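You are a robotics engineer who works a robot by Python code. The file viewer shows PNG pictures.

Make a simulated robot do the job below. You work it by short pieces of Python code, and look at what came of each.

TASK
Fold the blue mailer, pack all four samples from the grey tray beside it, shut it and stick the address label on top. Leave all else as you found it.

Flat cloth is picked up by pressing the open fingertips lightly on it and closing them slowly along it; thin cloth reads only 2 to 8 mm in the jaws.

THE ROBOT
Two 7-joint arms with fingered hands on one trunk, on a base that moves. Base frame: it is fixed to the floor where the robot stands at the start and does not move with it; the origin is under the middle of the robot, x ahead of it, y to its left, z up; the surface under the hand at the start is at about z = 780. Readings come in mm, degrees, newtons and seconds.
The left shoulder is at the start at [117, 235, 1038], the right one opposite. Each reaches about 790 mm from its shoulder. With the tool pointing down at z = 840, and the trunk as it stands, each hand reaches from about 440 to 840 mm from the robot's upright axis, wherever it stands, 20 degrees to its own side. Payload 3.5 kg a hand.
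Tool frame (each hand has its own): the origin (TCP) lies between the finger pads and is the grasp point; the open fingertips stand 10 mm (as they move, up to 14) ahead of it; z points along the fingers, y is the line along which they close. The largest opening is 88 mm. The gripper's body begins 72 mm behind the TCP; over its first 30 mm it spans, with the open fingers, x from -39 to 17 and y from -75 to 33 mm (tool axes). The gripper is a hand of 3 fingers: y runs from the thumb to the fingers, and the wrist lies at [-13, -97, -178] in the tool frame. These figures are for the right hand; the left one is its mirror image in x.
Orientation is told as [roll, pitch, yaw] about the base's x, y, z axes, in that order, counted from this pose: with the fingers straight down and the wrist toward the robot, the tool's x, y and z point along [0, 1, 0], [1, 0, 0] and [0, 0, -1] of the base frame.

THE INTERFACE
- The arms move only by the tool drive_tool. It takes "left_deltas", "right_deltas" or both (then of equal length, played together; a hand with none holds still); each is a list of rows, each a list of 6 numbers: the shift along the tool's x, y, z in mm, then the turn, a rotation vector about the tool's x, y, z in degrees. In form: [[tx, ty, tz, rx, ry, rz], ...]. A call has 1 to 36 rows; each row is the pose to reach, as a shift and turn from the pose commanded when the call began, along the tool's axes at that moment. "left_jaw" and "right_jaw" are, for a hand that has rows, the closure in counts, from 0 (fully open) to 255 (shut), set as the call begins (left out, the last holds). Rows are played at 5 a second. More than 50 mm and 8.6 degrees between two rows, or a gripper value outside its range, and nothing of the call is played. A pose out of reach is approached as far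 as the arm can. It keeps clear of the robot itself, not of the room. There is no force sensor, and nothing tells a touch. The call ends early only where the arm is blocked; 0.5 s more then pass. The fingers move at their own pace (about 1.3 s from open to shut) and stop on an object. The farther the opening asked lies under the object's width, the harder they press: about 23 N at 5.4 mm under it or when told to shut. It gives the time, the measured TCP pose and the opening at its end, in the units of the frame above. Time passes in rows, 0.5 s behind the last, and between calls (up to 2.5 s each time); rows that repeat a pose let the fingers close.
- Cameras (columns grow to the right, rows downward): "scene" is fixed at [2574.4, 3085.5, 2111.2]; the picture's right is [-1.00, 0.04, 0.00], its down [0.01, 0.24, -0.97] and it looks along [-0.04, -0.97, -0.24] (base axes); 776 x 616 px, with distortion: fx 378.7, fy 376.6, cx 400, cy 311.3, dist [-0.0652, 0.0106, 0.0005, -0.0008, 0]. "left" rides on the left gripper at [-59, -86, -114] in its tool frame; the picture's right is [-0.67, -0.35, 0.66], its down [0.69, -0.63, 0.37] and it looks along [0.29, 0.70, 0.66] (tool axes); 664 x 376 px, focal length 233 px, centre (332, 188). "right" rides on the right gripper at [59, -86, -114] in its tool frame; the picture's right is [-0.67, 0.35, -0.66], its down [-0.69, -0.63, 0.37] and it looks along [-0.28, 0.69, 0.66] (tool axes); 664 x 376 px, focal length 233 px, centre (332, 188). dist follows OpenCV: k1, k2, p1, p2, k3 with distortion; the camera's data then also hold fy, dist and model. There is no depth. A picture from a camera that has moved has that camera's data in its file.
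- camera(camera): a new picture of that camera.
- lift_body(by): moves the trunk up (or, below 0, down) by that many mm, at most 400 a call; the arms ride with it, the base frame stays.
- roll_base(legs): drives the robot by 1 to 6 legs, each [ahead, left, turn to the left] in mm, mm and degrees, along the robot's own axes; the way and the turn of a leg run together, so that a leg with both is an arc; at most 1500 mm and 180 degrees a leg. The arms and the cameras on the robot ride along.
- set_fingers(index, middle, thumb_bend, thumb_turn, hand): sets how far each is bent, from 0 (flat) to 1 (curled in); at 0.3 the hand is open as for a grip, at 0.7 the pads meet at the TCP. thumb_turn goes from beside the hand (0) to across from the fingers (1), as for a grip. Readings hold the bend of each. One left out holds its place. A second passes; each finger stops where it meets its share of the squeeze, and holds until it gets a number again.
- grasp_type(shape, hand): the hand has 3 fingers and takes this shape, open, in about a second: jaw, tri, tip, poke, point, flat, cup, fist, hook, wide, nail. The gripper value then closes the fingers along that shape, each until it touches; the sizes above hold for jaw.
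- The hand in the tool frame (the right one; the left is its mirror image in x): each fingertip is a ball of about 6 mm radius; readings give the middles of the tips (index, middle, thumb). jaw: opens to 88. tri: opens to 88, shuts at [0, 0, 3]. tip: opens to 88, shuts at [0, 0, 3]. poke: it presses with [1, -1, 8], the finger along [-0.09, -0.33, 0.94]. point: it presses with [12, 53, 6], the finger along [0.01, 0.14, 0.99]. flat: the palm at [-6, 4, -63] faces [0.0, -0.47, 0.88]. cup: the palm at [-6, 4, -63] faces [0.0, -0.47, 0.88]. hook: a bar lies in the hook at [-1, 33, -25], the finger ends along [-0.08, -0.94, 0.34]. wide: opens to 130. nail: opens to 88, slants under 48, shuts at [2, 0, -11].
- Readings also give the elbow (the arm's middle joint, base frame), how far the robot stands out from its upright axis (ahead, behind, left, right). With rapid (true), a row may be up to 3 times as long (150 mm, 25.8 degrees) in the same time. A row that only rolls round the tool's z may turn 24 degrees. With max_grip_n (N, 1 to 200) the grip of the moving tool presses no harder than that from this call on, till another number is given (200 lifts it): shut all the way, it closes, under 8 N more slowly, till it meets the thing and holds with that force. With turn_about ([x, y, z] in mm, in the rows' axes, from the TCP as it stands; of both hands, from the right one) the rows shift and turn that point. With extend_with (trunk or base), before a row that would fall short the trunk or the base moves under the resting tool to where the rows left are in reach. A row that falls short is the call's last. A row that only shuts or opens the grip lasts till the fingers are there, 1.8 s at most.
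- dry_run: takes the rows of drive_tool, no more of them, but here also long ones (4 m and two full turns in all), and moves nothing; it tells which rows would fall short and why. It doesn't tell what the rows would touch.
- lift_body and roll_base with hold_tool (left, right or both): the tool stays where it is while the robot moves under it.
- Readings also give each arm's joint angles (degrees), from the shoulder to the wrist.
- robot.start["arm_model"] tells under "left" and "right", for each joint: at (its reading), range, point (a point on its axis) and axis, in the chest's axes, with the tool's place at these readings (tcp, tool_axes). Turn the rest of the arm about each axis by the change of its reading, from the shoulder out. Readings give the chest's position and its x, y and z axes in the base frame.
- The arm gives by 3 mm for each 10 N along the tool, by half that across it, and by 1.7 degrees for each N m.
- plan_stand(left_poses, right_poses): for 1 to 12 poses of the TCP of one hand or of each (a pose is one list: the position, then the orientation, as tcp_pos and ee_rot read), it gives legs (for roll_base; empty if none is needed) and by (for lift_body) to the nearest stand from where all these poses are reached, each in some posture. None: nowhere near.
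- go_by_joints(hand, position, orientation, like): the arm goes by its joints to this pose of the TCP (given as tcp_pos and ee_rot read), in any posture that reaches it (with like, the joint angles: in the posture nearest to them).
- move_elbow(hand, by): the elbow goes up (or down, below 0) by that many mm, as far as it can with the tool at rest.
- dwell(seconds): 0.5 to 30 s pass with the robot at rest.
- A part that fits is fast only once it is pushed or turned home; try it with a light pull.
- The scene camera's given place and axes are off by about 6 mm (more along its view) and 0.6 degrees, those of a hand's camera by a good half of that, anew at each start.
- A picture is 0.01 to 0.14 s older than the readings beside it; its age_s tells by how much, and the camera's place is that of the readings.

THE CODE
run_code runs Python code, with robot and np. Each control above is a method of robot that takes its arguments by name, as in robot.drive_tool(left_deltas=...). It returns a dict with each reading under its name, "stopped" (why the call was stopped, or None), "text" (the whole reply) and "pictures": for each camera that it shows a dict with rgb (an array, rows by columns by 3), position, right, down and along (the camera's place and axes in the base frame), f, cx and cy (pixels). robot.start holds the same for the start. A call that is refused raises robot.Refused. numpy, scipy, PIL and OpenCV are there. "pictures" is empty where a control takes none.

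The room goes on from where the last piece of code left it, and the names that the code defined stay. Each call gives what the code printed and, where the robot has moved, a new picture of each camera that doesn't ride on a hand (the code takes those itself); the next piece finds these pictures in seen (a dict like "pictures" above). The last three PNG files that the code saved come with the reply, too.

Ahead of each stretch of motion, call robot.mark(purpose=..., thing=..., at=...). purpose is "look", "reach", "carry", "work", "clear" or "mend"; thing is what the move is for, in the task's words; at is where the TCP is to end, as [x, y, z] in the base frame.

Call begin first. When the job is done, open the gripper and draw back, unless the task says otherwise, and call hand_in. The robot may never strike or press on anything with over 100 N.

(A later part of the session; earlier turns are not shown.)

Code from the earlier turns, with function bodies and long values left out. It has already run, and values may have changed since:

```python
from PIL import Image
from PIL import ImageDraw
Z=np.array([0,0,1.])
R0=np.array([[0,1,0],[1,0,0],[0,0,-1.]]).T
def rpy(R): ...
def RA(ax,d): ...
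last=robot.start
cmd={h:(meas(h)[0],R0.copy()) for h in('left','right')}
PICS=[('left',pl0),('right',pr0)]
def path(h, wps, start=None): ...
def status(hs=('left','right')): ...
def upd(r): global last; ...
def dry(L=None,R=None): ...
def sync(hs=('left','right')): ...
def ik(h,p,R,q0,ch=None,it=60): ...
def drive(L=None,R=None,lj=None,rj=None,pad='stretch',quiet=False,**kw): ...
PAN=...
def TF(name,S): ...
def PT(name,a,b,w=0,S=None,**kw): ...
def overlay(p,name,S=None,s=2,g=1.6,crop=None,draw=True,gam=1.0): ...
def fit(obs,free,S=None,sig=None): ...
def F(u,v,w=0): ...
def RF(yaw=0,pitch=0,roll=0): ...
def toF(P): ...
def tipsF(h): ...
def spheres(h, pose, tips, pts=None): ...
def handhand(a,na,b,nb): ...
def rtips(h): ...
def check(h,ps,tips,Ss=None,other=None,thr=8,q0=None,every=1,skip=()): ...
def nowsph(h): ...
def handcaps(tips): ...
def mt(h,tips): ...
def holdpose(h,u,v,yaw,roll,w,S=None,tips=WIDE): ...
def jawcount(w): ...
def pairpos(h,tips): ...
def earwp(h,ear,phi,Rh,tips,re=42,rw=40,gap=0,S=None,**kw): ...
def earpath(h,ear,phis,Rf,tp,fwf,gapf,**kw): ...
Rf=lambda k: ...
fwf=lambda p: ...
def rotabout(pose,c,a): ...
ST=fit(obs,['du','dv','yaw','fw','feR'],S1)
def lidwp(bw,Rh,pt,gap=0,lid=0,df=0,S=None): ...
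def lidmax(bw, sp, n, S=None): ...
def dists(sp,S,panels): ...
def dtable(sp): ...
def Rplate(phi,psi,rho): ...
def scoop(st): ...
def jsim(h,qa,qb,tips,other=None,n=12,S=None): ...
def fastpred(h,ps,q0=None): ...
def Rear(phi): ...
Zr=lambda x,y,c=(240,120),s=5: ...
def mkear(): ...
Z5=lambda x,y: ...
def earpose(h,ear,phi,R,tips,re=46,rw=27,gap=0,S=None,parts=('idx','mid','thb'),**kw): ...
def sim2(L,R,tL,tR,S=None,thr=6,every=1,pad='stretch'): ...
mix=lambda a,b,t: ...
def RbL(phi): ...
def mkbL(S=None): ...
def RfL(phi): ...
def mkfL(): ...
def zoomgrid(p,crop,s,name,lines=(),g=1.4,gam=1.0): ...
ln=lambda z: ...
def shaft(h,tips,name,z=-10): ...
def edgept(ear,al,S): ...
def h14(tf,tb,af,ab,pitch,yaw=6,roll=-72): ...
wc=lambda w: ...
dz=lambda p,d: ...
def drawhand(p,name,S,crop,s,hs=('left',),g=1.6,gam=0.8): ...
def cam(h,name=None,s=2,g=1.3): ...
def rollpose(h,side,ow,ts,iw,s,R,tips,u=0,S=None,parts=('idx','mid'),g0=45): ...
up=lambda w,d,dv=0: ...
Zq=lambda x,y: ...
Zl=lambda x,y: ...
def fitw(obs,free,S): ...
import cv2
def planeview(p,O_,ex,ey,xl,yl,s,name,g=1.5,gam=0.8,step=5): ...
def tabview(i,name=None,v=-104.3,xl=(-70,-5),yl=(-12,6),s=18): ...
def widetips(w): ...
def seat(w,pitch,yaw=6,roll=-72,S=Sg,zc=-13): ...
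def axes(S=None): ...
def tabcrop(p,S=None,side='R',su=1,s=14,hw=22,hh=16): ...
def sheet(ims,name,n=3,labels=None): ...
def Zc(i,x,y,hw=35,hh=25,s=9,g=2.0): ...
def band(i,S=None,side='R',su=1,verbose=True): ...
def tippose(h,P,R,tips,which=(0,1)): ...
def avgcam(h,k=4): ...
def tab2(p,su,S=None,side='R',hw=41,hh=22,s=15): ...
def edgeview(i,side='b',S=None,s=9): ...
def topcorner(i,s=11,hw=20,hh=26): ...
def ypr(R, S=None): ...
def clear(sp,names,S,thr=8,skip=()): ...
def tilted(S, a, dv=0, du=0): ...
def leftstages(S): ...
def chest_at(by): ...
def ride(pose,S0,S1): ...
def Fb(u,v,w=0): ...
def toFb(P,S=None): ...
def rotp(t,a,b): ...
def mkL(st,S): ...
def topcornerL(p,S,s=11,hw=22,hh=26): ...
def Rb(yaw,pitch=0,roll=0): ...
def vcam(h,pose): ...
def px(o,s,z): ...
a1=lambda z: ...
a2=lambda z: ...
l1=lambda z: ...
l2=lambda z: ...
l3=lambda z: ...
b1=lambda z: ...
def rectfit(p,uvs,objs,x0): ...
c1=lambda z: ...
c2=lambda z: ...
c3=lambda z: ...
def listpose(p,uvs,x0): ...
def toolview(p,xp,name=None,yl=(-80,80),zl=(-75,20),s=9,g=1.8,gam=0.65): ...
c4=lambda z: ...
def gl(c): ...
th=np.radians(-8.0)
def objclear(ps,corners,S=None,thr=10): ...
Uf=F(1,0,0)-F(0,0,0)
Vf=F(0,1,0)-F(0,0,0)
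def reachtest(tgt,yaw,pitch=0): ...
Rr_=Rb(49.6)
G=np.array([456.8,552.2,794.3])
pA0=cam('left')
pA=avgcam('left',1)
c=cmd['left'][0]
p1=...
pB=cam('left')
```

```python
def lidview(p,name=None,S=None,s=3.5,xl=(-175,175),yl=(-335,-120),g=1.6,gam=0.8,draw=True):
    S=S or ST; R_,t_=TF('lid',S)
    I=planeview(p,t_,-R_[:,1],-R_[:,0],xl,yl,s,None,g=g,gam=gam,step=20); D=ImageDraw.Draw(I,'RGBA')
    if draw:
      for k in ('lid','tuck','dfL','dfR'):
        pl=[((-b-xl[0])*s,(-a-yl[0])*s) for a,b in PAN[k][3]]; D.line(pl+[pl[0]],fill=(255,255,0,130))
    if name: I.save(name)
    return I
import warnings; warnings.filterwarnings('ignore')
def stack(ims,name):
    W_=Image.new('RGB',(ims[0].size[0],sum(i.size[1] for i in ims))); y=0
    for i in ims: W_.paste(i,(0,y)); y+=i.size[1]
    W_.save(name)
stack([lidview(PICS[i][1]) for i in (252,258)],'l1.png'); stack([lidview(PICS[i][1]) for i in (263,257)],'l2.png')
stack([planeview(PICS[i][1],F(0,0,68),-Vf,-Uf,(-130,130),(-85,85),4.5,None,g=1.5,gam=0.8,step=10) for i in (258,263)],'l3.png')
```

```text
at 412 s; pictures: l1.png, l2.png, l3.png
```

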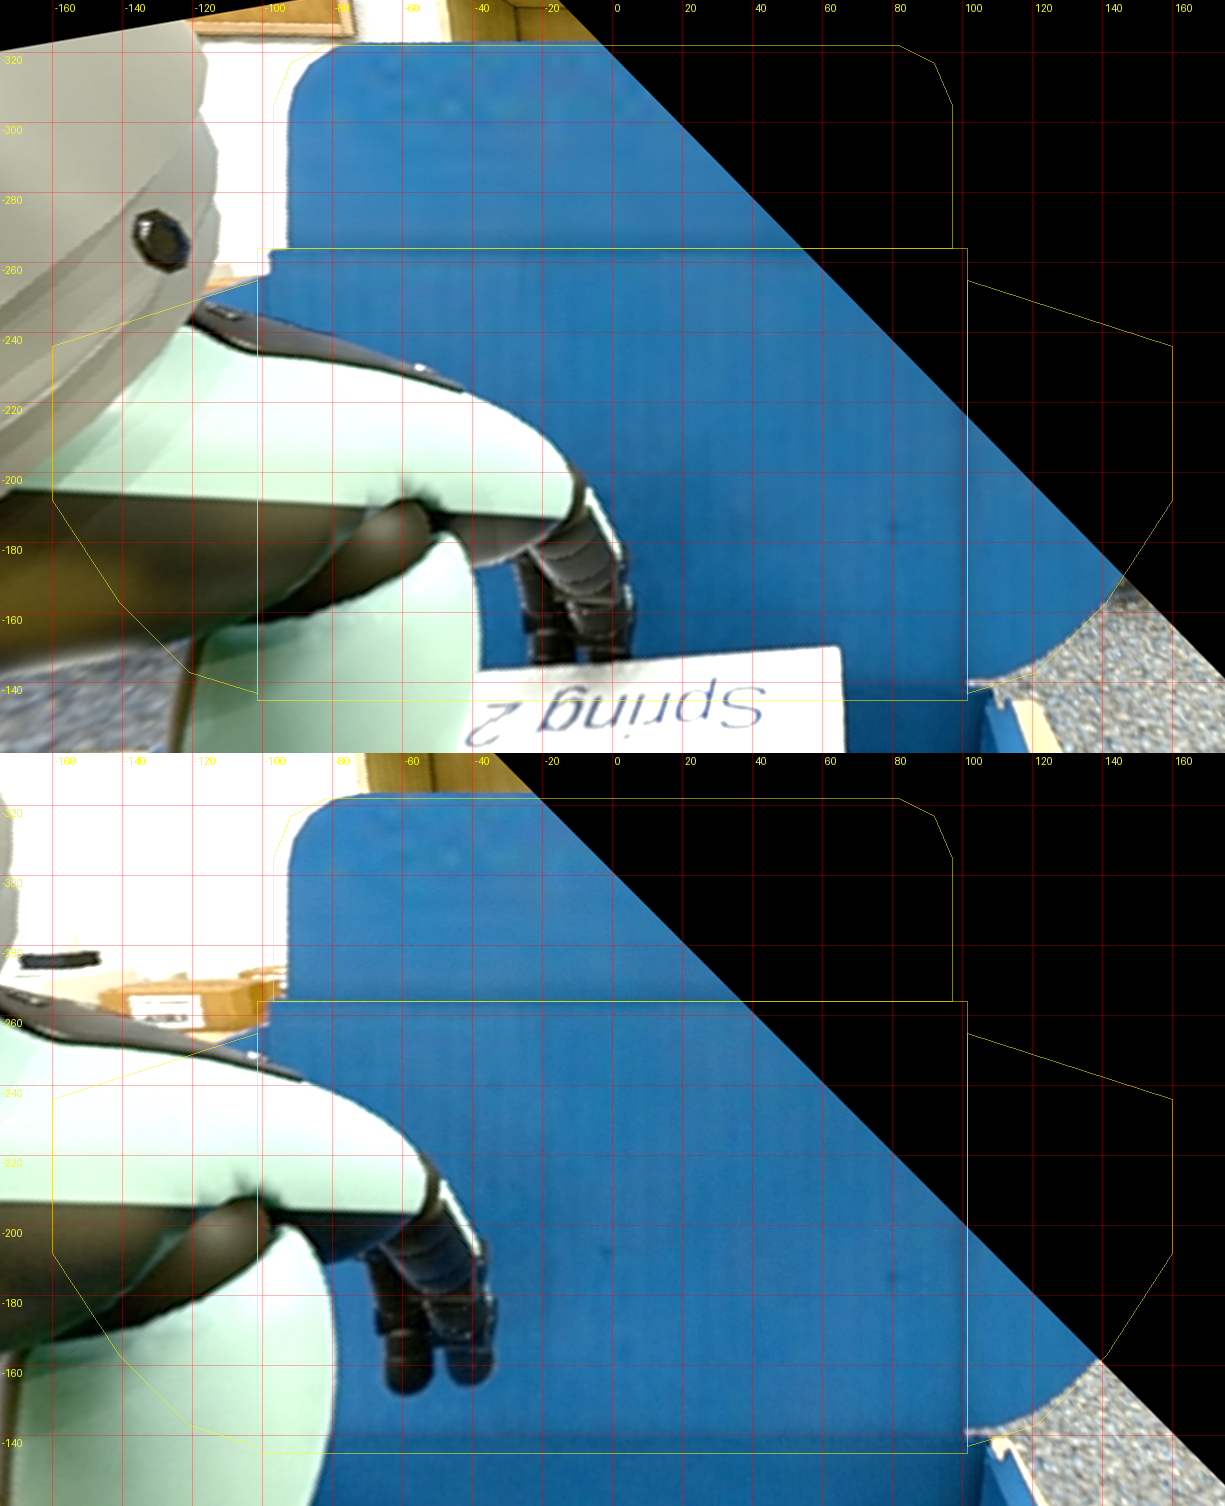

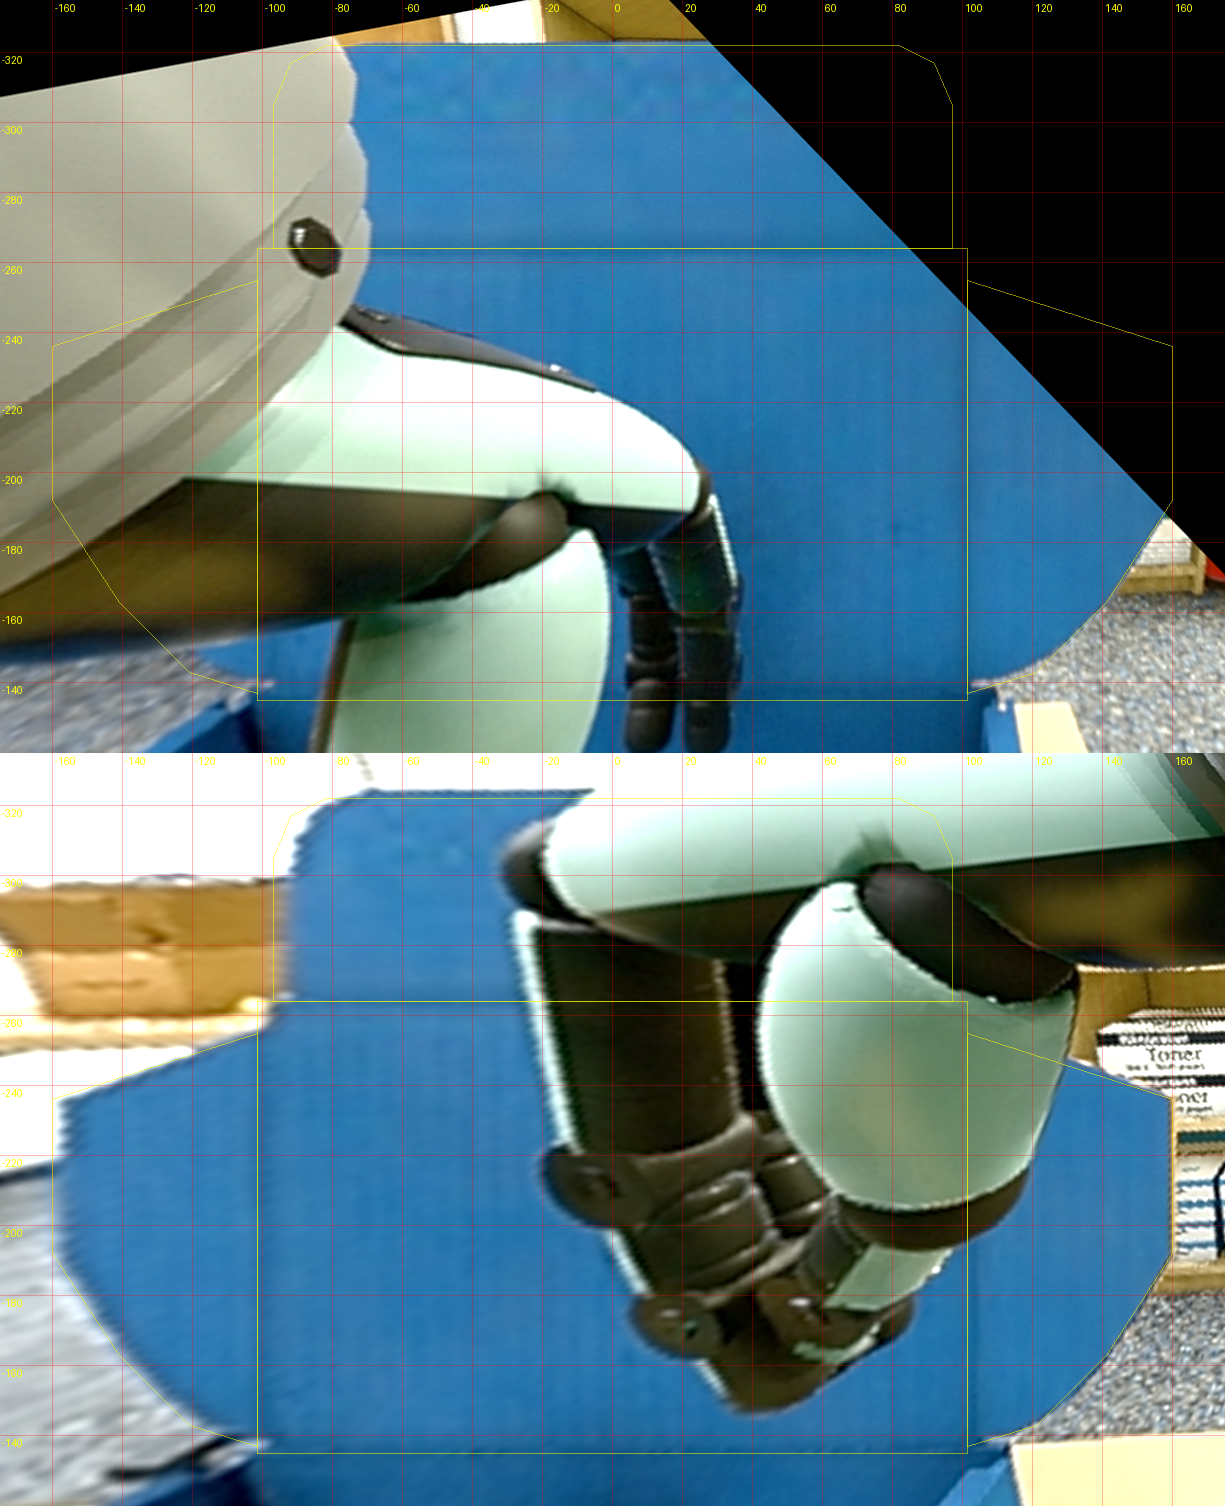

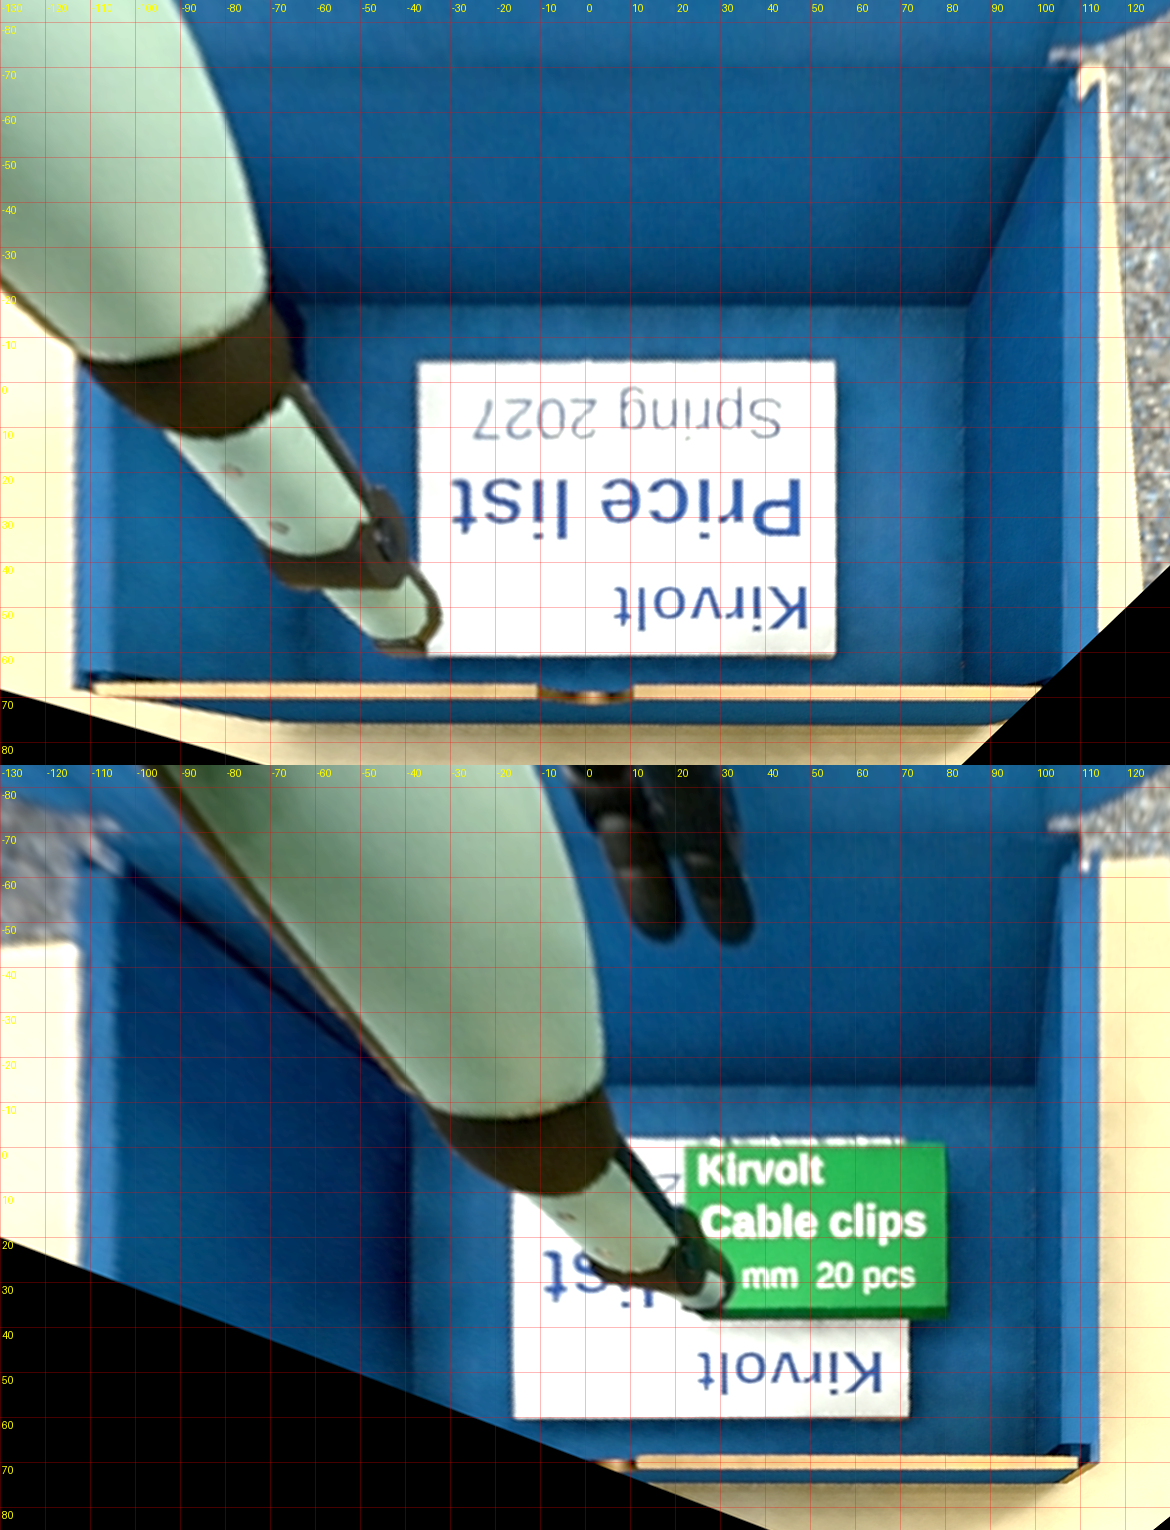

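```python
ST['dv']-=0.7
def Sof(al=104,ph=0,ps=0,**kw): return dict(ST,lid=90-al,dfL=ph,dfR=ph,tuck=ps,**kw)
def Rside(h,pitch,lean,yaw):
    # pitch: z forward; lean: z inward; yaw: fingers inward
    sg=1 if h=='left' else -1
    return RA(Z,np.degrees(th)+ST['yaw']-sg*yaw)@RA([1,0,0],-sg*lean)@RA([0,1,0],-pitch)@R0
print(Rside('left',0,20,0)[:,2]@Vf, Rside('left',0,0,20)[:,1]@Vf)
def thumbsph(tip,ip):
    tip,ip=np.array(tip,float),np.array(ip,float); mcp=np.array([ip[0],-33.,-43.])
    A_=[np.r_[p_,r] for p_,r in zip(np.linspace(tip,ip,19),np.linspace(7,7.8,19))]+[np.r_[p_,8] for p_ in np.linspace(ip,mcp,16)[1:]]
    return np.array(A_)
def closest(k,S,pts,thick=3.):
    R_,t_=TF(k,S); Q=(pts[:,:3]-t_)@R_; poly=np.array(PAN[k][3],float); best=None
    for j,q_ in enumerate(Q):
        if cv2.pointPolygonTest(poly.astype('f4'),(float(q_[0]),float(q_[1])),False)>=0: xy=q_[:2]
        else:
            a_=poly; b_=np.roll(poly,-1,0); tt=np.clip(((q_[:2]-a_)*(b_-a_)).sum(1)/((b_-a_)**2).sum(1),0,1); c_=a_+tt[:,None]*(b_-a_); xy=c_[np.linalg.norm(c_-q_[:2],axis=1).argmin()]
        c_=np.r_[xy,np.clip(q_[2],-thick+0.5,0.5)]; dd=np.linalg.norm(q_-c_)-pts[j,3]
        if best is None or dd<best[0]: best=(dd,j,c_,R_@(q_-c_)/np.linalg.norm(q_-c_))
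    return best   # gap, sphere index, panel point, normal (panel->finger)
def stick(k,sph,pose0,states,Rs):
    p_,R_=pose0; out=[]; info=[]
    for i,(S,Rn) in enumerate(zip(states,Rs)):
        if i:
            Rk,tk=TF(k,S); cw=tk+Rk@cp; p_=cw-Rn@ct; R_=Rn
        for _ in range(3):
            W_=np.c_[p_+sph[:,:3]@R_.T,sph[:,3]]; g,j,cp,nn=closest(k,S,W_); p_=p_-g*nn
        Rk,tk=TF(k,S); ct=R_.T@(tk+Rk@cp-p_); out.append((p_.copy(),R_)); info.append((j,cp.round(1),np.array([nn@Uf,nn@Vf,nn[2]]).round(2)))
    return out,info
T70=[[5,41.3,3.5],[-9,41.5,3],[0,-41,3]]
TS=thumbsph([0,-41,3],[0,-43,-14.5])
KEY=[(104,0,(34,8,0)),(104,50,(34,12,-4)),(102,80,(33,18,-8)),(99,100,(30,28,-8)),(80,100,(22,36,0)),(60,100,(14,36,12)),(42,100,(10,34,25))]
def planA(h,KEY,a_c=88,s=17,nsub=(20,12,8,8,8,8)):
    k='dfL' if h=='left' else 'dfR'; sg=1 if h=='left' else -1
    sts=[];Rs=[];par=[]
    for (k0,k1),n_ in zip(zip(KEY[:-1],KEY[1:]),nsub):
        for t_ in np.linspace(0,1,n_+1)[(0 if not sts else 1):]:
            al=k0[0]+(k1[0]-k0[0])*t_; ph=k0[1]+(k1[1]-k0[1])*t_; o=np.array(k0[2])*(1-t_)+np.array(k1[2])*t_
            sts.append(Sof(al,ph)); Rs.append(Rside(h,*o)); par.append((al,ph))
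    E=PT(k,135+a_c,sg*160,-1.0,S=sts[0]); p_=E+sg*9*Vf-Rs[0]@TS[s,:3]
    ps,info=stick(k,TS,(p_,Rs[0]),sts,Rs); return ps,sts,par,info
for h in ('left','right'):
    ps,sts,par,info=planA(h,KEY); q=np.array([100,45,-45,85,90,-100,70.]) if h=='left' else np.array(last['right_joint angles'])
    for i in range(0,len(ps),4):
        q,e,pts=ik(h,*ps[i],q); sp,n=spheres(h,ps[i],T70,pts)
        print(np.round(par[i]),'tcp',toF(ps[i][0]),'thumb',toF(ps[i][0]+ps[i][1]@TS[0,:3]),info[i][0],info[i][1][:2],info[i][2],q.round().astype(int).tolist(),round(e),{k_:v for k_,v in clear(sp,n,sts[i],9).items()})
```

```text
-0.3420201433256663 -0.3420201433257109
[104.   0.] tcp [130.3 169.7 166.1] thumb [ 98.  166.1 140.9] 14 [221.3 160. ] [ 0.1   0.99 -0.02] [89, 38, -39, 70, 46, -55, 58] 0 {'thb-dfL': -2.0}
[104.  10.] tcp [120.3 169.8 168.4] thumb [ 88.  165.5 143.3] 14 [221.2 160. ] [ 0.09  1.   -0.02] [87, 39, -38, 74, 46, -58, 61] 0 {'thb-dfL': -1.7}
[104.  20.] tcp [110.5 168.2 170.6] thumb [ 78.3 163.1 145.6] 14 [221.1 160. ] [ 0.08  1.   -0.02] [86, 40, -37, 78, 45, -61, 64] 0 {'thb-dfL': -1.4}
[104.  30.] tcp [101.3 164.9 172.8] thumb [ 69.2 159.  147.8] 14 [220.9 160. ] [ 0.07  1.   -0.02] [85, 40, -36, 81, 45, -64, 68] 0 {'thb-dfL': -1.1}
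[104.  40.] tcp [ 92.8 160.1 174.7] thumb [ 60.8 153.4 149.7] 14 [220.8 160. ] [ 0.06  1.   -0.01] [84, 40, -36, 84, 44, -67, 71] 0 {'thb-dfL': -0.8}
[104.  50.] tcp [ 85.5 153.9 176.3] thumb [ 53.6 146.3 151.5] 14 [220.7 160. ] [ 0.05  1.   -0.01] [84, 40, -35, 87, 44, -69, 74] 0 {'thb-dfL': -0.6}
[103.  60.] tcp [ 78.2 147.1 176.8] thumb [ 46.4 138.  152.4] 13 [219.8 160. ] [ 0.14  0.99 -0.03] [83, 40, -34, 89, 43, -73, 78] 0 {'thb-dfL': -0.3}
[103.  70.] tcp [ 72.3 139.3 176.9] thumb [ 40.8 128.7 152.8] 13 [219.5 160. ] [ 0.13  0.99 -0.03] [82, 39, -34, 91, 43, -76, 82] 0 {'thb-dfL': -0.0}
[102.  80.] tcp [ 68.1 130.9 176.4] thumb [ 36.7 118.8 152.8] 13 [219.2 160. ] [ 0.11  0.99 -0.02] [82, 37, -33, 92, 42, -78, 85] 0 {'thb-dfL': 0.2}
[100.  90.] tcp [ 65.2 123.9 173.5] thumb [ 33.5 110.  151.5] 0 [211.1 148.7] [-0.  1. -0.] [80, 37, -32, 92, 43, -77, 88] 0 {'thb-dfL': 1.0}
[ 99. 100.] tcp [ 64.  117.4 170.3] thumb [ 31.8 101.9 149.9] 0 [210.5 147.3] [-0.17  0.98  0.03] [79, 36, -30, 92, 44, -76, 89] 0 {'thb-dfL': 1.0}
[ 90. 100.] tcp [ 54.2 115.5 160.4] thumb [ 19.5 102.  142.9] 0 [210.3 146.5] [-0.17  0.98 -0.  ] [78, 38, -29, 92, 53, -71, 84] 0 {'thb-dfL': 1.0}
[ 80. 100.] tcp [ 45.4 112.8 148.7] thumb [  8.5 102.2 134. ] 0 [210.  145.8] [-0.17  0.98 -0.03] [76, 40, -28, 91, 64, -66, 76] 0 {'thb-dfL': 1.0}
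[ 70. 100.] tcp [ 37.7 107.4 135.9] thumb [ -1.2 102.3 123.4] 0 [210.  144.8] [-0.16  0.98 -0.06] [77, 42, -29, 87, 77, -64, 64] 0 {'thb-dfL': 1.0}
[ 60. 100.] tcp [ 30.9 101.8 121.6] thumb [ -8.9 102.5 111.2] 0 [209.9 143.9] [-0.15  0.98 -0.09] [78, 41, -30, 81, 90, -65, 51] 0 {'thb-dfL': 1.0}
[ 51. 100.] tcp [ 25.6  96.4 108.8] thumb [-14.  102.7  99.4] 0 [209.7 143. ] [-0.13  0.98 -0.11] [80, 40, -31, 76, 99, -68, 40] 0 {'thb-dfL': 1.0}
[ 42. 100.] tcp [21.4 91.1 95.2] thumb [-17.1 102.8  86.9] 0 [209.4 142.2] [-0.12  0.98 -0.13] [81, 37, -31, 70, 107, -74, 30] 0 {'thb-dfL': 1.0}
[104.   0.] tcp [ 130.3 -169.7  166.1] thumb [  98.  -166.1  140.9] 14 [ 221.3 -160. ] [ 0.1  -0.99 -0.02] [68, 41, -15, 99, 36, -91, 76] 0 {'thb-dfR': -2.0}
[104.  10.] tcp [ 120.3 -169.8  168.4] thumb [  88.  -165.5  143.3] 14 [ 221.2 -160. ] [ 0.09 -1.   -0.02] [68, 40, -14, 101, 36, -95, 78] 0 {'thb-dfR': -1.7}
[104.  20.] tcp [ 110.5 -168.2  170.6] thumb [  78.3 -163.1  145.6] 14 [ 221.1 -160. ] [ 0.08 -1.   -0.02] [67, 40, -13, 104, 36, -98, 80] 0 {'thb-dfR': -1.4}
[104.  30.] tcp [ 101.3 -164.9  172.8] thumb [  69.2 -159.   147.8] 14 [ 220.9 -160. ] [ 0.07 -1.   -0.02] [67, 38, -13, 106, 36, -101, 82] 0 {'thb-dfR': -1.1}
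[104.  40.] tcp [  92.8 -160.1  174.7] thumb [  60.8 -153.4  149.7] 14 [ 220.8 -160. ] [ 0.06 -1.   -0.01] [67, 37, -13, 107, 36, -104, 84] 0 {'thb-dfR': -0.8}
[104.  50.] tcp [  85.5 -153.9  176.3] thumb [  53.6 -146.3  151.5] 14 [ 220.7 -160. ] [ 0.05 -1.   -0.01] [67, 35, -13, 109, 35, -107, 86] 0 {'thb-dfR': -0.6}
[103.  60.] tcp [  78.2 -147.1  176.8] thumb [  46.4 -138.   152.4] 13 [ 219.8 -160. ] [ 0.14 -0.99 -0.03] [67, 33, -13, 110, 34, -110, 89] 0 {'thb-dfR': -0.3}
[103.  70.] tcp [  72.3 -139.3  176.9] thumb [  40.8 -128.7  152.8] 13 [ 219.5 -160. ] [ 0.13 -0.99 -0.03] [67, 31, -12, 110, 33, -112, 92] 0 {'thb-dfR': -0.0}
[102.  80.] tcp [  68.1 -130.9  176.4] thumb [  36.7 -118.8  152.8] 13 [ 219.2 -160. ] [ 0.11 -0.99 -0.02] [67, 29, -13, 111, 32, -114, 94] 0 {'thb-dfR': 0.2}
[100.  90.] tcp [  65.2 -123.9  173.5] thumb [  33.5 -110.   151.5] 0 [ 211.1 -148.7] [ 0. -1. -0.] [66, 28, -11, 111, 32, -112, 97] 0 {'thb-dfR': 1.0}
[ 99. 100.] tcp [  64.  -117.4  170.3] thumb [  31.8 -101.9  149.9] 0 [ 210.5 -147.3] [-0.17 -0.98  0.03] [65, 26, -10, 111, 33, -110, 99] 0 {'thb-dfR': 1.0}
[ 90. 100.] tcp [  54.2 -115.5  160.4] thumb [  19.5 -102.   142.9] 0 [ 210.3 -146.5] [-0.17 -0.98 -0.  ] [62, 27, -6, 113, 40, -107, 96] 0 {'thb-dfR': 1.0}
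[ 80. 100.] tcp [  45.4 -112.8  148.7] thumb [   8.5 -102.2  134. ] 0 [ 210.  -145.8] [-0.17 -0.98 -0.03] [59, 28, -3, 114, 48, -102, 93] 0 {'thb-dfR': 1.0}
[ 70. 100.] tcp [  37.7 -107.4  135.9] thumb [  -1.2 -102.3  123.4] 0 [ 210.  -144.8] [-0.16 -0.98 -0.06] [58, 30, -2, 112, 57, -100, 87] 0 {'thb-dfR': 1.0}
[ 60. 100.] tcp [  30.9 -101.8  121.6] thumb [  -8.9 -102.5  111.2] 0 [ 209.9 -143.9] [-0.15 -0.98 -0.09] [58, 32, -1, 109, 67, -97, 80] 0 {'thb-dfR': 1.0}
[ 51. 100.] tcp [ 25.6 -96.4 108.8] thumb [ -14.  -102.7   99.4] 0 [ 209.7 -143. ] [-0.13 -0.98 -0.11] [58, 32, -1, 105, 74, -96, 72] 0 {'thb-dfR': 1.0}
[ 42. 100.] tcp [ 21.4 -91.1  95.2] thumb [ -17.1 -102.8   86.9] 0 [ 209.4 -142.2] [-0.12 -0.98 -0.13] [59, 33, -2, 101, 81, -95, 63] 0 {'thb-dfR': 1.0}
at 412 s; pictures: none, as the robot has not moved
```

```python
PA={h:planA(h,KEY) for h in ('left','right')}
preL=(PA['left'][0][0][0]+12*Vf,PA['left'][0][0][1]); preR=(PA['right'][0][0][0]-12*Vf,PA['right'][0][0][1])
c=cmd['left']
L0=[c,c]+path('left',[(F(-2,5,42),RF(),12),(F(-3,10,96),RF(),30)])
L1=path('left',[(F(-6,90,128),Rside('left',10,2,0),42),(F(20,185,155),Rside('left',22,5,0),42),(F(75,198,165),Rside('left',30,7,0),36),(preL[0],preL[1],22)],start=L0[-1])
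R1=path('right',[(F(20,-205,165),RF(40,26,0),30),(F(70,-205,166),RF(12,31,4),30),(preR[0],preR[1],22)])
print(len(L0),len(L1),len(R1))
ql=check('left',L0,widetips(84),thr=8); 
sv=cmd['left']; cmd['left']=L0[-1]
sim2(L1,R1,T70,T70,thr=15); cmd['left']=sv
dry(L=L0+L1,R=R1)
```

```text
6 11 12
0 [95, 28, -61, 81, 74, -94, 87]  ez 954 {'thb-fw': 5.0, 'mid-bw': 7.8} 
1 [95, 28, -61, 81, 74, -94, 87]  ez 954 {'thb-fw': 5.0, 'mid-bw': 7.8} 
2 [96, 28, -60, 81, 75, -94, 87]  ez 957 {'thb-fw': 4.5} 
3 [96, 28, -60, 82, 76, -95, 87]  ez 960 {'thb-fw': 4.2} 
4 [99, 29, -59, 82, 79, -98, 88]  ez 975 {} 
5 [101, 30, -57, 82, 83, -100, 88]  ez 991 {} 
0 L {}  R {}  (125.8, 'cam', 'idx')
1 L {}  R {}  (162.8, 'cam', 'idx')
2 L {}  R {}  (200.8, 'cam', 'idx')
3 L {}  R {}  (239.3, 'cam', 'idx')
4 L {}  R {}  (278.8, 'cam', 'idx')
5 L {}  R {}  (307.9, 'cam', 'cam')
6 L {}  R {}  (312.5, 'cam', 'cam')
7 L {}  R {}  (304.1, 'cam', 'cam')
8 L {}  R {}  (292.6, 'cam', 'cam')
9 L {}  R {}  (269.3, 'cam', 'cam')
10 L {}  R {}  (246.2, 'cam', 'cam')
11 L {'thb-dfL': 9.9}  R {'thb-dfR': 9.9}  (223.4, 'cam', 'cam')
every row is in reach
left fingertips at the last pose, as now bent (base frame): [[846.0, 90.0, 966.0], [849.0, 104.0, 965.0], [779.0, 105.0, 921.0]]
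right fingertips at the last pose, as now bent (base frame): [[734.0, -247.0, 949.0], [733.0, -259.0, 947.0], [734.0, -254.0, 950.0]]
at 412 s; pictures: scene
```

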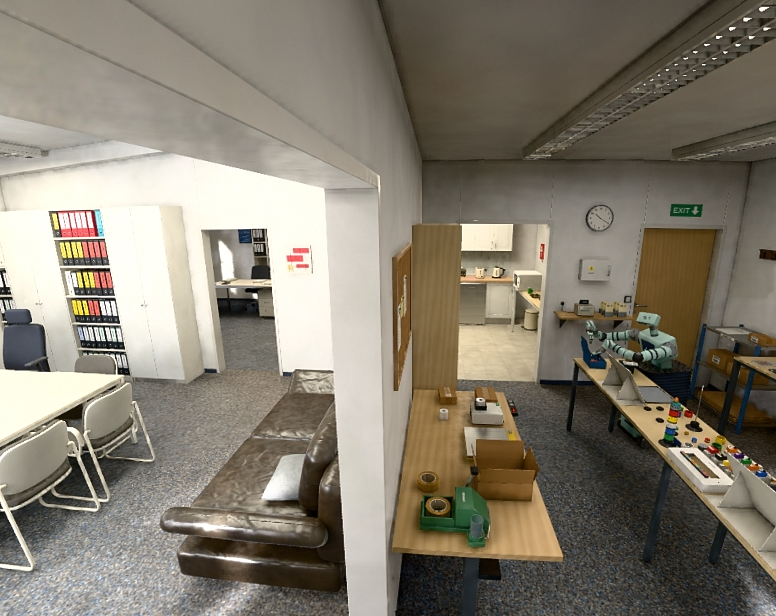

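```python
robot.mark(purpose='clear',thing='red ferrules sample',at=F(-3,10,96).round().tolist())
drive(L=L0,lj=wc(83),max_grip_n=200)
pB=avgcam('left',1); pR=avgcam('right',1); iPack=len(PICS)-2
robot.mark(purpose='reach',thing='dust flaps of the mailer',at=preL[0].round().tolist())
drive(L=L1,R=R1,lj=wc(70),rj=jawcount(70))
pl=avgcam('left',2); pr=avgcam('right',2)
print(tipsF('left'),tipsF('right'),last['left_fingertips'],last['right_fingertips'])
overlay(pB,'c.png',s=2,g=1.3,gam=0.8,draw=False)
drawhand(pl,'a.png',Sof(),(0,0,664,376),2,hs=('left',),g=1.3)
drawhand(pr,'b.png',Sof(),(0,0,664,376),2,hs=('right',),g=1.3)
```

```text
{"left joints allow a turn about the tool's z of": [90.0, -70.0]}
t 414.7
left B [ -22.  -111.9   92.7] err(B) [ 3.5 -2.8 -3.3] aerr [0.2 0.1 0.1] w 81.4 tips [[23.5, -120.0, 89.9], [26.1, -106.5, 89.5], [-70.5, -108.5, 90.3]] q [102.0, 29.0, -57.0, 81.0, 83.0, -101.0, 88.0] elb [437.0, 251.0, 991.0]
{"left joints allow a turn about the tool's z of": [20.0, -90.0], "right joints allow a turn about the tool's z of": [120.0, -170.0]}
t 418.2
left B [123.3  49.4 161.8] err(B) [ 2.4 -2.  -4.3] aerr [ 0.1 -0.1  0.4] w 74.4 tips [[159.5, 44.4, 180.2], [159.5, 58.8, 181.6], [91.1, 48.0, 136.8]] q [90.0, 41.0, -43.0, 72.0, 47.0, -53.0, 61.0] elb [417.0, 326.0, 957.0]
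right B [  91.5 -309.1  162.9] err(B) [-0.6  1.6 -3.2] aerr [ 0.1 -0.1  0. ] w 71.4 tips [[127.2, -308.7, 184.5], [124.4, -323.2, 180.2], [58.9, -303.9, 137.0]] q [67.0, 46.0, -17.0, 101.0, 39.0, -90.0, 79.0] elb [363.0, -392.0, 879.0]
[[169.3, 177.6, 180.2], [168.1, 192.0, 181.6], [100.8, 175.9, 136.8]] [[165.1, -176.9, 184.5], [163.5, -191.5, 180.2], [96.6, -177.5, 137.0]] [[-4.9, 40.2, 5.6], [9.1, 41.2, 2.2], [-0.3, -40.7, 3.0]] [[6.2, 41.2, 2.6], [-8.9, 38.6, 3.5], [-1.1, -41.9, 3.1]]
at 418 s; pictures: scene, c.png, a.png, b.png
```

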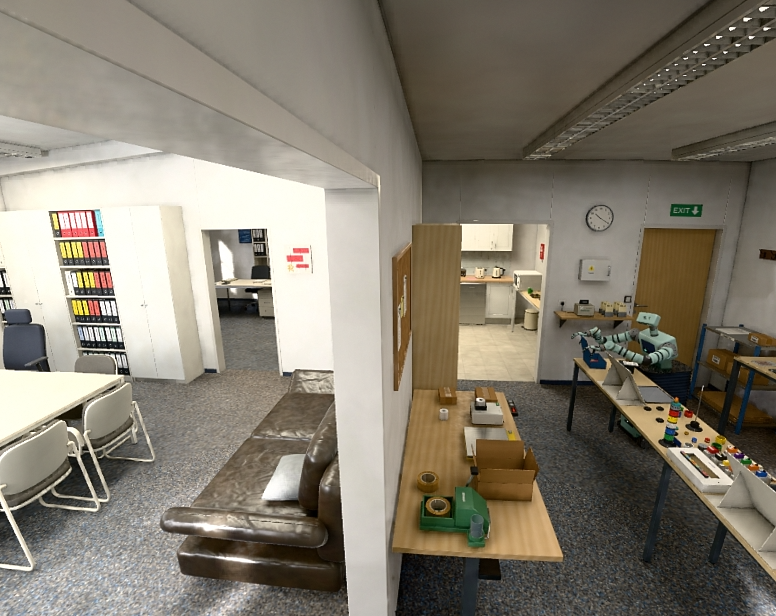

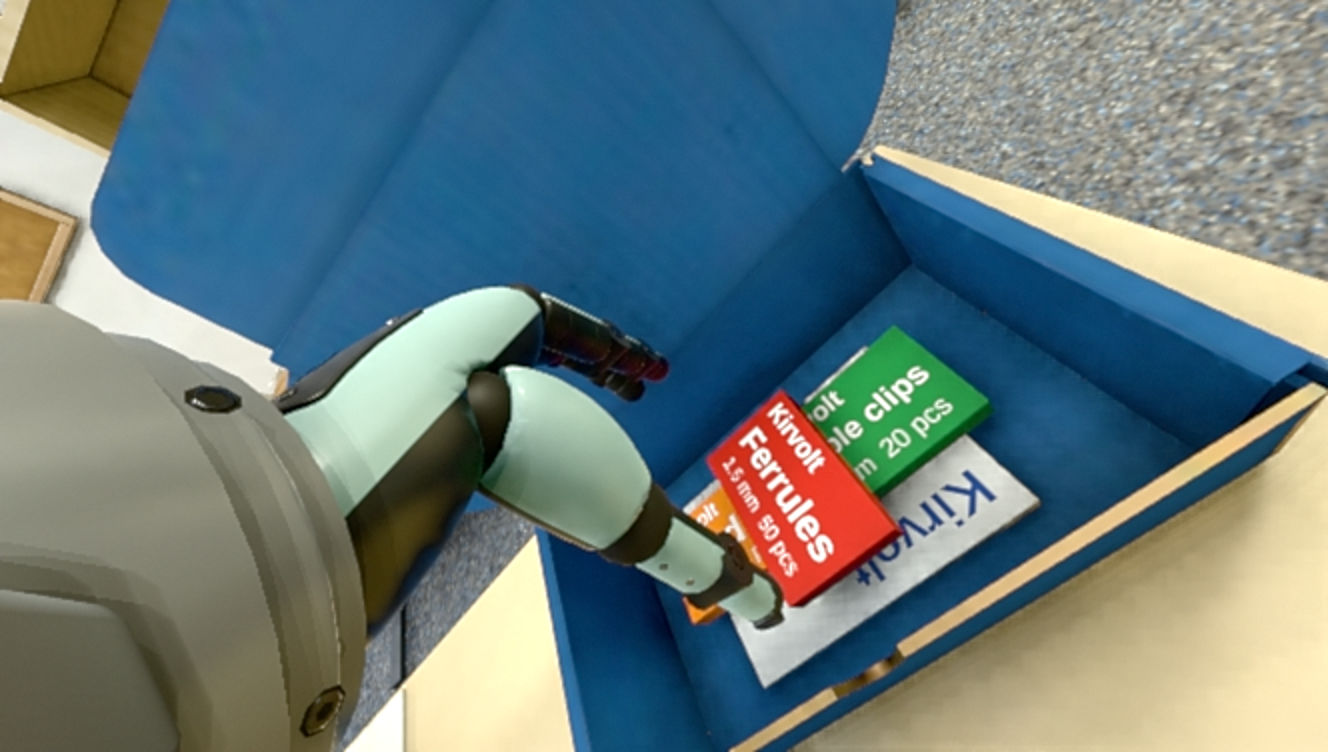

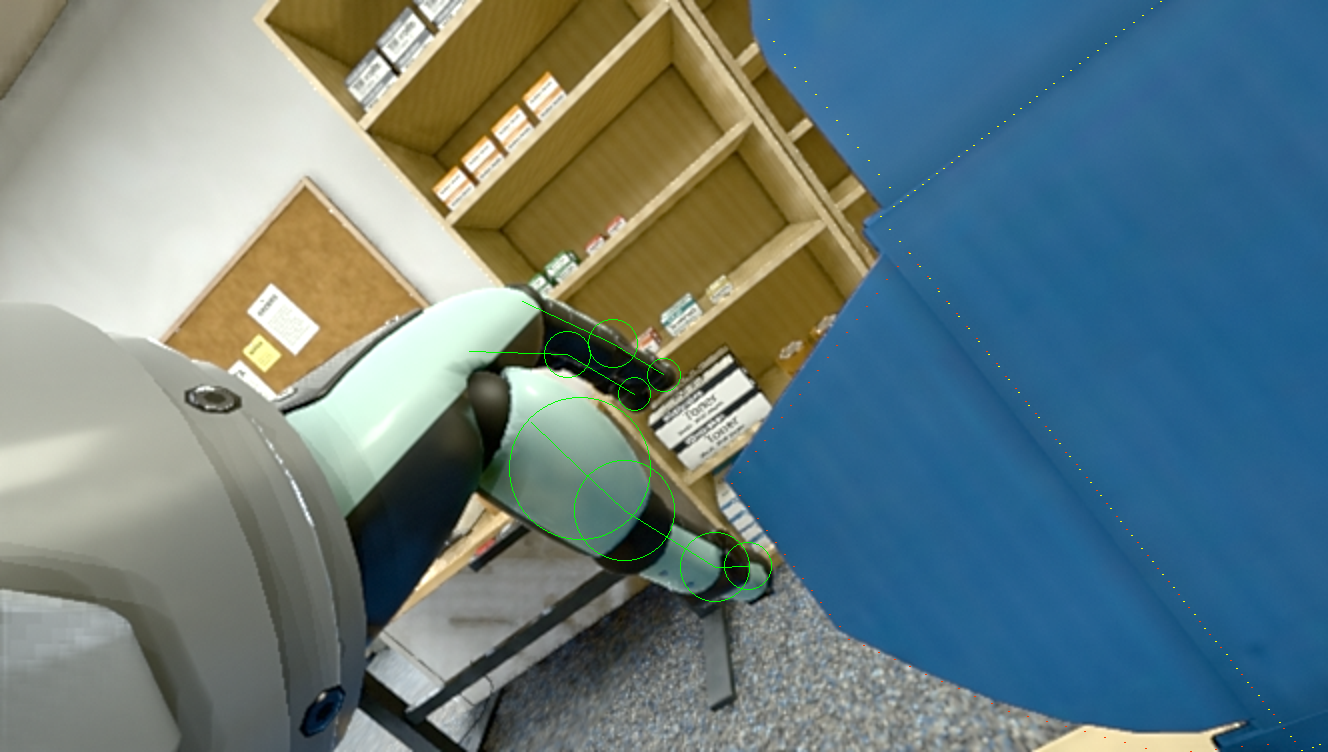

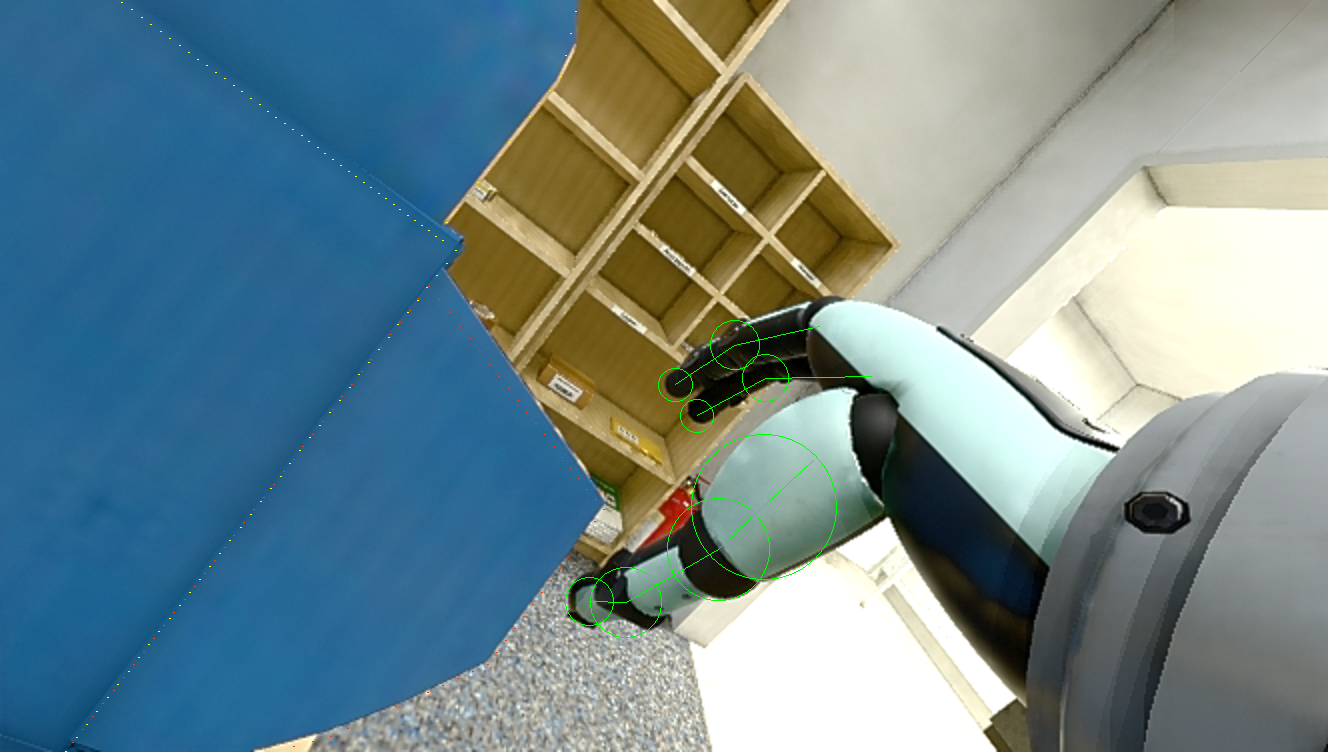

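```python
import inspect
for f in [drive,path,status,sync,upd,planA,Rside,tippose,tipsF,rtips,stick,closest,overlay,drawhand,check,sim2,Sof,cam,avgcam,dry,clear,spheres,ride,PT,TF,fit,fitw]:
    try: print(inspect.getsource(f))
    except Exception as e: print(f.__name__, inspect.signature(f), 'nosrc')
print(last['text'])
```

```text
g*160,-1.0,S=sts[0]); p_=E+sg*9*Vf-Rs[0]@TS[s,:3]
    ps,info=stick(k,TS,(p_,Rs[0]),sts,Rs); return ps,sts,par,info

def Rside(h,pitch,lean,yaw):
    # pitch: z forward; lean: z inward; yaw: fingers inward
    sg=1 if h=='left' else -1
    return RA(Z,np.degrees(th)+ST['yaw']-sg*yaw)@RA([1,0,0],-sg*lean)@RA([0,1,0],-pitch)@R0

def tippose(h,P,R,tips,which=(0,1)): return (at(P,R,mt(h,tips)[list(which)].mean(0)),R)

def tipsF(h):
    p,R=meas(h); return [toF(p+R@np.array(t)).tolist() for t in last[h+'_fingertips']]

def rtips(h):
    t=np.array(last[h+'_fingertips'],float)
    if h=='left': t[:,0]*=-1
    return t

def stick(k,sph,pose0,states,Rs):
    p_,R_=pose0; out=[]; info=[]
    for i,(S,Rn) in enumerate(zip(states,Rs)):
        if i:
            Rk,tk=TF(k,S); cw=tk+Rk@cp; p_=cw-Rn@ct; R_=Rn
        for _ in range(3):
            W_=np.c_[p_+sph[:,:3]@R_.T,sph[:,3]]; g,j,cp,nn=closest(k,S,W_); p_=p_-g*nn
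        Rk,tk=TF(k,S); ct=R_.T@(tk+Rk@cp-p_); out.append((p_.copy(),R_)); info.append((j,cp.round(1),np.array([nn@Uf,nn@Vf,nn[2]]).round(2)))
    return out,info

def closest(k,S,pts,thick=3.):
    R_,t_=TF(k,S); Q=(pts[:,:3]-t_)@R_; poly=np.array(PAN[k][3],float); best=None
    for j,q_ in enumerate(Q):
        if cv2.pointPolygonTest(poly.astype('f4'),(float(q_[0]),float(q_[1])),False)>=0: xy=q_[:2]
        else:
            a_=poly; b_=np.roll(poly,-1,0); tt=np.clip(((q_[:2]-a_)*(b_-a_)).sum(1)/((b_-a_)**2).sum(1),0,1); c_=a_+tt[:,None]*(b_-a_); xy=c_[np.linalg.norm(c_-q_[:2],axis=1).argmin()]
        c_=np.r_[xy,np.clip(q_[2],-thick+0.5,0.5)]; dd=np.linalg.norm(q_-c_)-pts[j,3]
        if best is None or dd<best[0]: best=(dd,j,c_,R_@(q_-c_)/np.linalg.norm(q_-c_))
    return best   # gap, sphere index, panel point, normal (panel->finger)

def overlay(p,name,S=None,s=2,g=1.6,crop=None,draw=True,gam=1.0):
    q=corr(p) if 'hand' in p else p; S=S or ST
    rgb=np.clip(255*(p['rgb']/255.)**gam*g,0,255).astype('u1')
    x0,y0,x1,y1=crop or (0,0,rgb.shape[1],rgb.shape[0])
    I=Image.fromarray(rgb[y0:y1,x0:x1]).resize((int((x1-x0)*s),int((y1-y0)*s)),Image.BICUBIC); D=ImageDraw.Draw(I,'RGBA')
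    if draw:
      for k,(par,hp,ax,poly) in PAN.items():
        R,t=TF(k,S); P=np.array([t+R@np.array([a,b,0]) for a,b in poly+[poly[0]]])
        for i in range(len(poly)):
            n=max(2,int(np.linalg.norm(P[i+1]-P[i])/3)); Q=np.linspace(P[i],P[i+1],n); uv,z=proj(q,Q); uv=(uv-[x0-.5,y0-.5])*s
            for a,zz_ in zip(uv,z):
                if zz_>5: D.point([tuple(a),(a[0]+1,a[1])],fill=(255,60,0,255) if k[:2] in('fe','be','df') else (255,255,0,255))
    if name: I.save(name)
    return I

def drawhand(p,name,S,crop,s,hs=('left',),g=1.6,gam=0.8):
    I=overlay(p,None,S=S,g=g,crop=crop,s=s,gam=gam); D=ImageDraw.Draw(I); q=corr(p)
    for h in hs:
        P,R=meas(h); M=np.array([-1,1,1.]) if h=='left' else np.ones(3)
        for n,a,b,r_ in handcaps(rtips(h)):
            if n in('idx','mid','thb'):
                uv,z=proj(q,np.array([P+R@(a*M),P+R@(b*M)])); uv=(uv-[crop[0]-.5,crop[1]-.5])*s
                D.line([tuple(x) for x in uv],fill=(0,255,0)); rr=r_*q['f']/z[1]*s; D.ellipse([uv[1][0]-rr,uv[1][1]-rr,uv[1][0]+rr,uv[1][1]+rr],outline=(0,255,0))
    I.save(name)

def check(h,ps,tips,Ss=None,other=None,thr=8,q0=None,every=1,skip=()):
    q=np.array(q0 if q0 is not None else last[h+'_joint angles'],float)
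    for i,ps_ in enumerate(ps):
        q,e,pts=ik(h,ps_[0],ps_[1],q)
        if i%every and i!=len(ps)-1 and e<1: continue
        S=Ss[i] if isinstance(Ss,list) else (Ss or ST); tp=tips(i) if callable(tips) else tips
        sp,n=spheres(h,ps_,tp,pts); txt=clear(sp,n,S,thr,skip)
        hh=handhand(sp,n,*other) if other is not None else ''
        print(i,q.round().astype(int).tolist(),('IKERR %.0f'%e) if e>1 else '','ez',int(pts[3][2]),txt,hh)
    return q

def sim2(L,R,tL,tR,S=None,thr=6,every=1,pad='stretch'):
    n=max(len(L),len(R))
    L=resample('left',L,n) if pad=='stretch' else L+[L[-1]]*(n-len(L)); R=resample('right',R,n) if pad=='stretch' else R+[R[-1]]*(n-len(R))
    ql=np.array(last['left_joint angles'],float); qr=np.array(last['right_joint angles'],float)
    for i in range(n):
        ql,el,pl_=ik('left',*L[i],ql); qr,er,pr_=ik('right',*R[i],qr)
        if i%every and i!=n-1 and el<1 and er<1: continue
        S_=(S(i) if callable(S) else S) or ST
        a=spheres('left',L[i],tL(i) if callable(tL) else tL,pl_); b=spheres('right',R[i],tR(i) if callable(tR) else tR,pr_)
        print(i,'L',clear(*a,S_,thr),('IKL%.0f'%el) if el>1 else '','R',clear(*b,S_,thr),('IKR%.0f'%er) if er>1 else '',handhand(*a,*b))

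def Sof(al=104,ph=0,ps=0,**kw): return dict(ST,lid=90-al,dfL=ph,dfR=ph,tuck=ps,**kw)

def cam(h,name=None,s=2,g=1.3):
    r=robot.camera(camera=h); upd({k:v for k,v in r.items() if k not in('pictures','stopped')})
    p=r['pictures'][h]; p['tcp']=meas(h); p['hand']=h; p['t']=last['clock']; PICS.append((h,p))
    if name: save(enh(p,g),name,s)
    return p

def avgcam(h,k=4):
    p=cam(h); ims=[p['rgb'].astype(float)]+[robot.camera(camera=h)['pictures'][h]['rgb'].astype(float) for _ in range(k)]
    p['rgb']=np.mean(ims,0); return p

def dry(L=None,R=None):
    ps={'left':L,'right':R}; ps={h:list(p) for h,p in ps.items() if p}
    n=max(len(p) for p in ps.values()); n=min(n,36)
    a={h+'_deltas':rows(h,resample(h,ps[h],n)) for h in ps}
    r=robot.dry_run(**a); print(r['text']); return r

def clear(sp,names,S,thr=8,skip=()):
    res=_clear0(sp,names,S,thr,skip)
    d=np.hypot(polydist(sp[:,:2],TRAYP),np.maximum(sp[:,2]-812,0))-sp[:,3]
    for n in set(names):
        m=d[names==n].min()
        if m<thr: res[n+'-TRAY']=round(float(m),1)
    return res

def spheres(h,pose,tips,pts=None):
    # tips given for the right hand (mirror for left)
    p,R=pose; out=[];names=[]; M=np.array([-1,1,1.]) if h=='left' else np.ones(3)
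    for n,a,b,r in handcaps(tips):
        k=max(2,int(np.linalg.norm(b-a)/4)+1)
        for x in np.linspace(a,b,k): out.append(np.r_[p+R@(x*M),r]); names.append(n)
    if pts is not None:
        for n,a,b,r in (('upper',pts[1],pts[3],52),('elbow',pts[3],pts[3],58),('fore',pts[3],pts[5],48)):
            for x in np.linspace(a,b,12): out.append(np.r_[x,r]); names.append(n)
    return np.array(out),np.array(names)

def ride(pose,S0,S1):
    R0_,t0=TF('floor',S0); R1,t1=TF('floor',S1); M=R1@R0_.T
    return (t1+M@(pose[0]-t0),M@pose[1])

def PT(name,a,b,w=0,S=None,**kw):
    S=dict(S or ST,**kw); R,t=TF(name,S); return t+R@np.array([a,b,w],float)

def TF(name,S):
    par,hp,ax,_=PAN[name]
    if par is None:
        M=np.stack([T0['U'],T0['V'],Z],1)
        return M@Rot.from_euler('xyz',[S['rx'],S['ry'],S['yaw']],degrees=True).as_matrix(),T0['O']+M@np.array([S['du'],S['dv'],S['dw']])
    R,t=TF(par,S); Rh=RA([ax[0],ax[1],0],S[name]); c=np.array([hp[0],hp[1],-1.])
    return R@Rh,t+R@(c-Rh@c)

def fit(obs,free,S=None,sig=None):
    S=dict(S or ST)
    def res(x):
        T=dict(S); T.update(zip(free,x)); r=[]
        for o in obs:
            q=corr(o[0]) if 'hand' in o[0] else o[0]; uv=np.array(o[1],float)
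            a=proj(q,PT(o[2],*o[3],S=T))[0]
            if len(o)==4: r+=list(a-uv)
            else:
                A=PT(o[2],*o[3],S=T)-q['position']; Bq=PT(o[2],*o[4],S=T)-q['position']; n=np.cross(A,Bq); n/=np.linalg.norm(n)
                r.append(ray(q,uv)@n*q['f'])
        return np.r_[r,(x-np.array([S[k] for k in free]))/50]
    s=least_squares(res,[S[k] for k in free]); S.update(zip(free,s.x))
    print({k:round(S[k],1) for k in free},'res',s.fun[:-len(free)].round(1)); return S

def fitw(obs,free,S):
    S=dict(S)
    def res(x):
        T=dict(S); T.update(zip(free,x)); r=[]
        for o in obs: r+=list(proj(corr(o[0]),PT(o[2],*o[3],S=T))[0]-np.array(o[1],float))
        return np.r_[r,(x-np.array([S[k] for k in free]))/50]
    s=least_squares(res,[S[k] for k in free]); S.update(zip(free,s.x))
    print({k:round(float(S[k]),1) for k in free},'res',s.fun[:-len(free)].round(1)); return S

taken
at 418 s; pictures: none, as the robot has not moved
```

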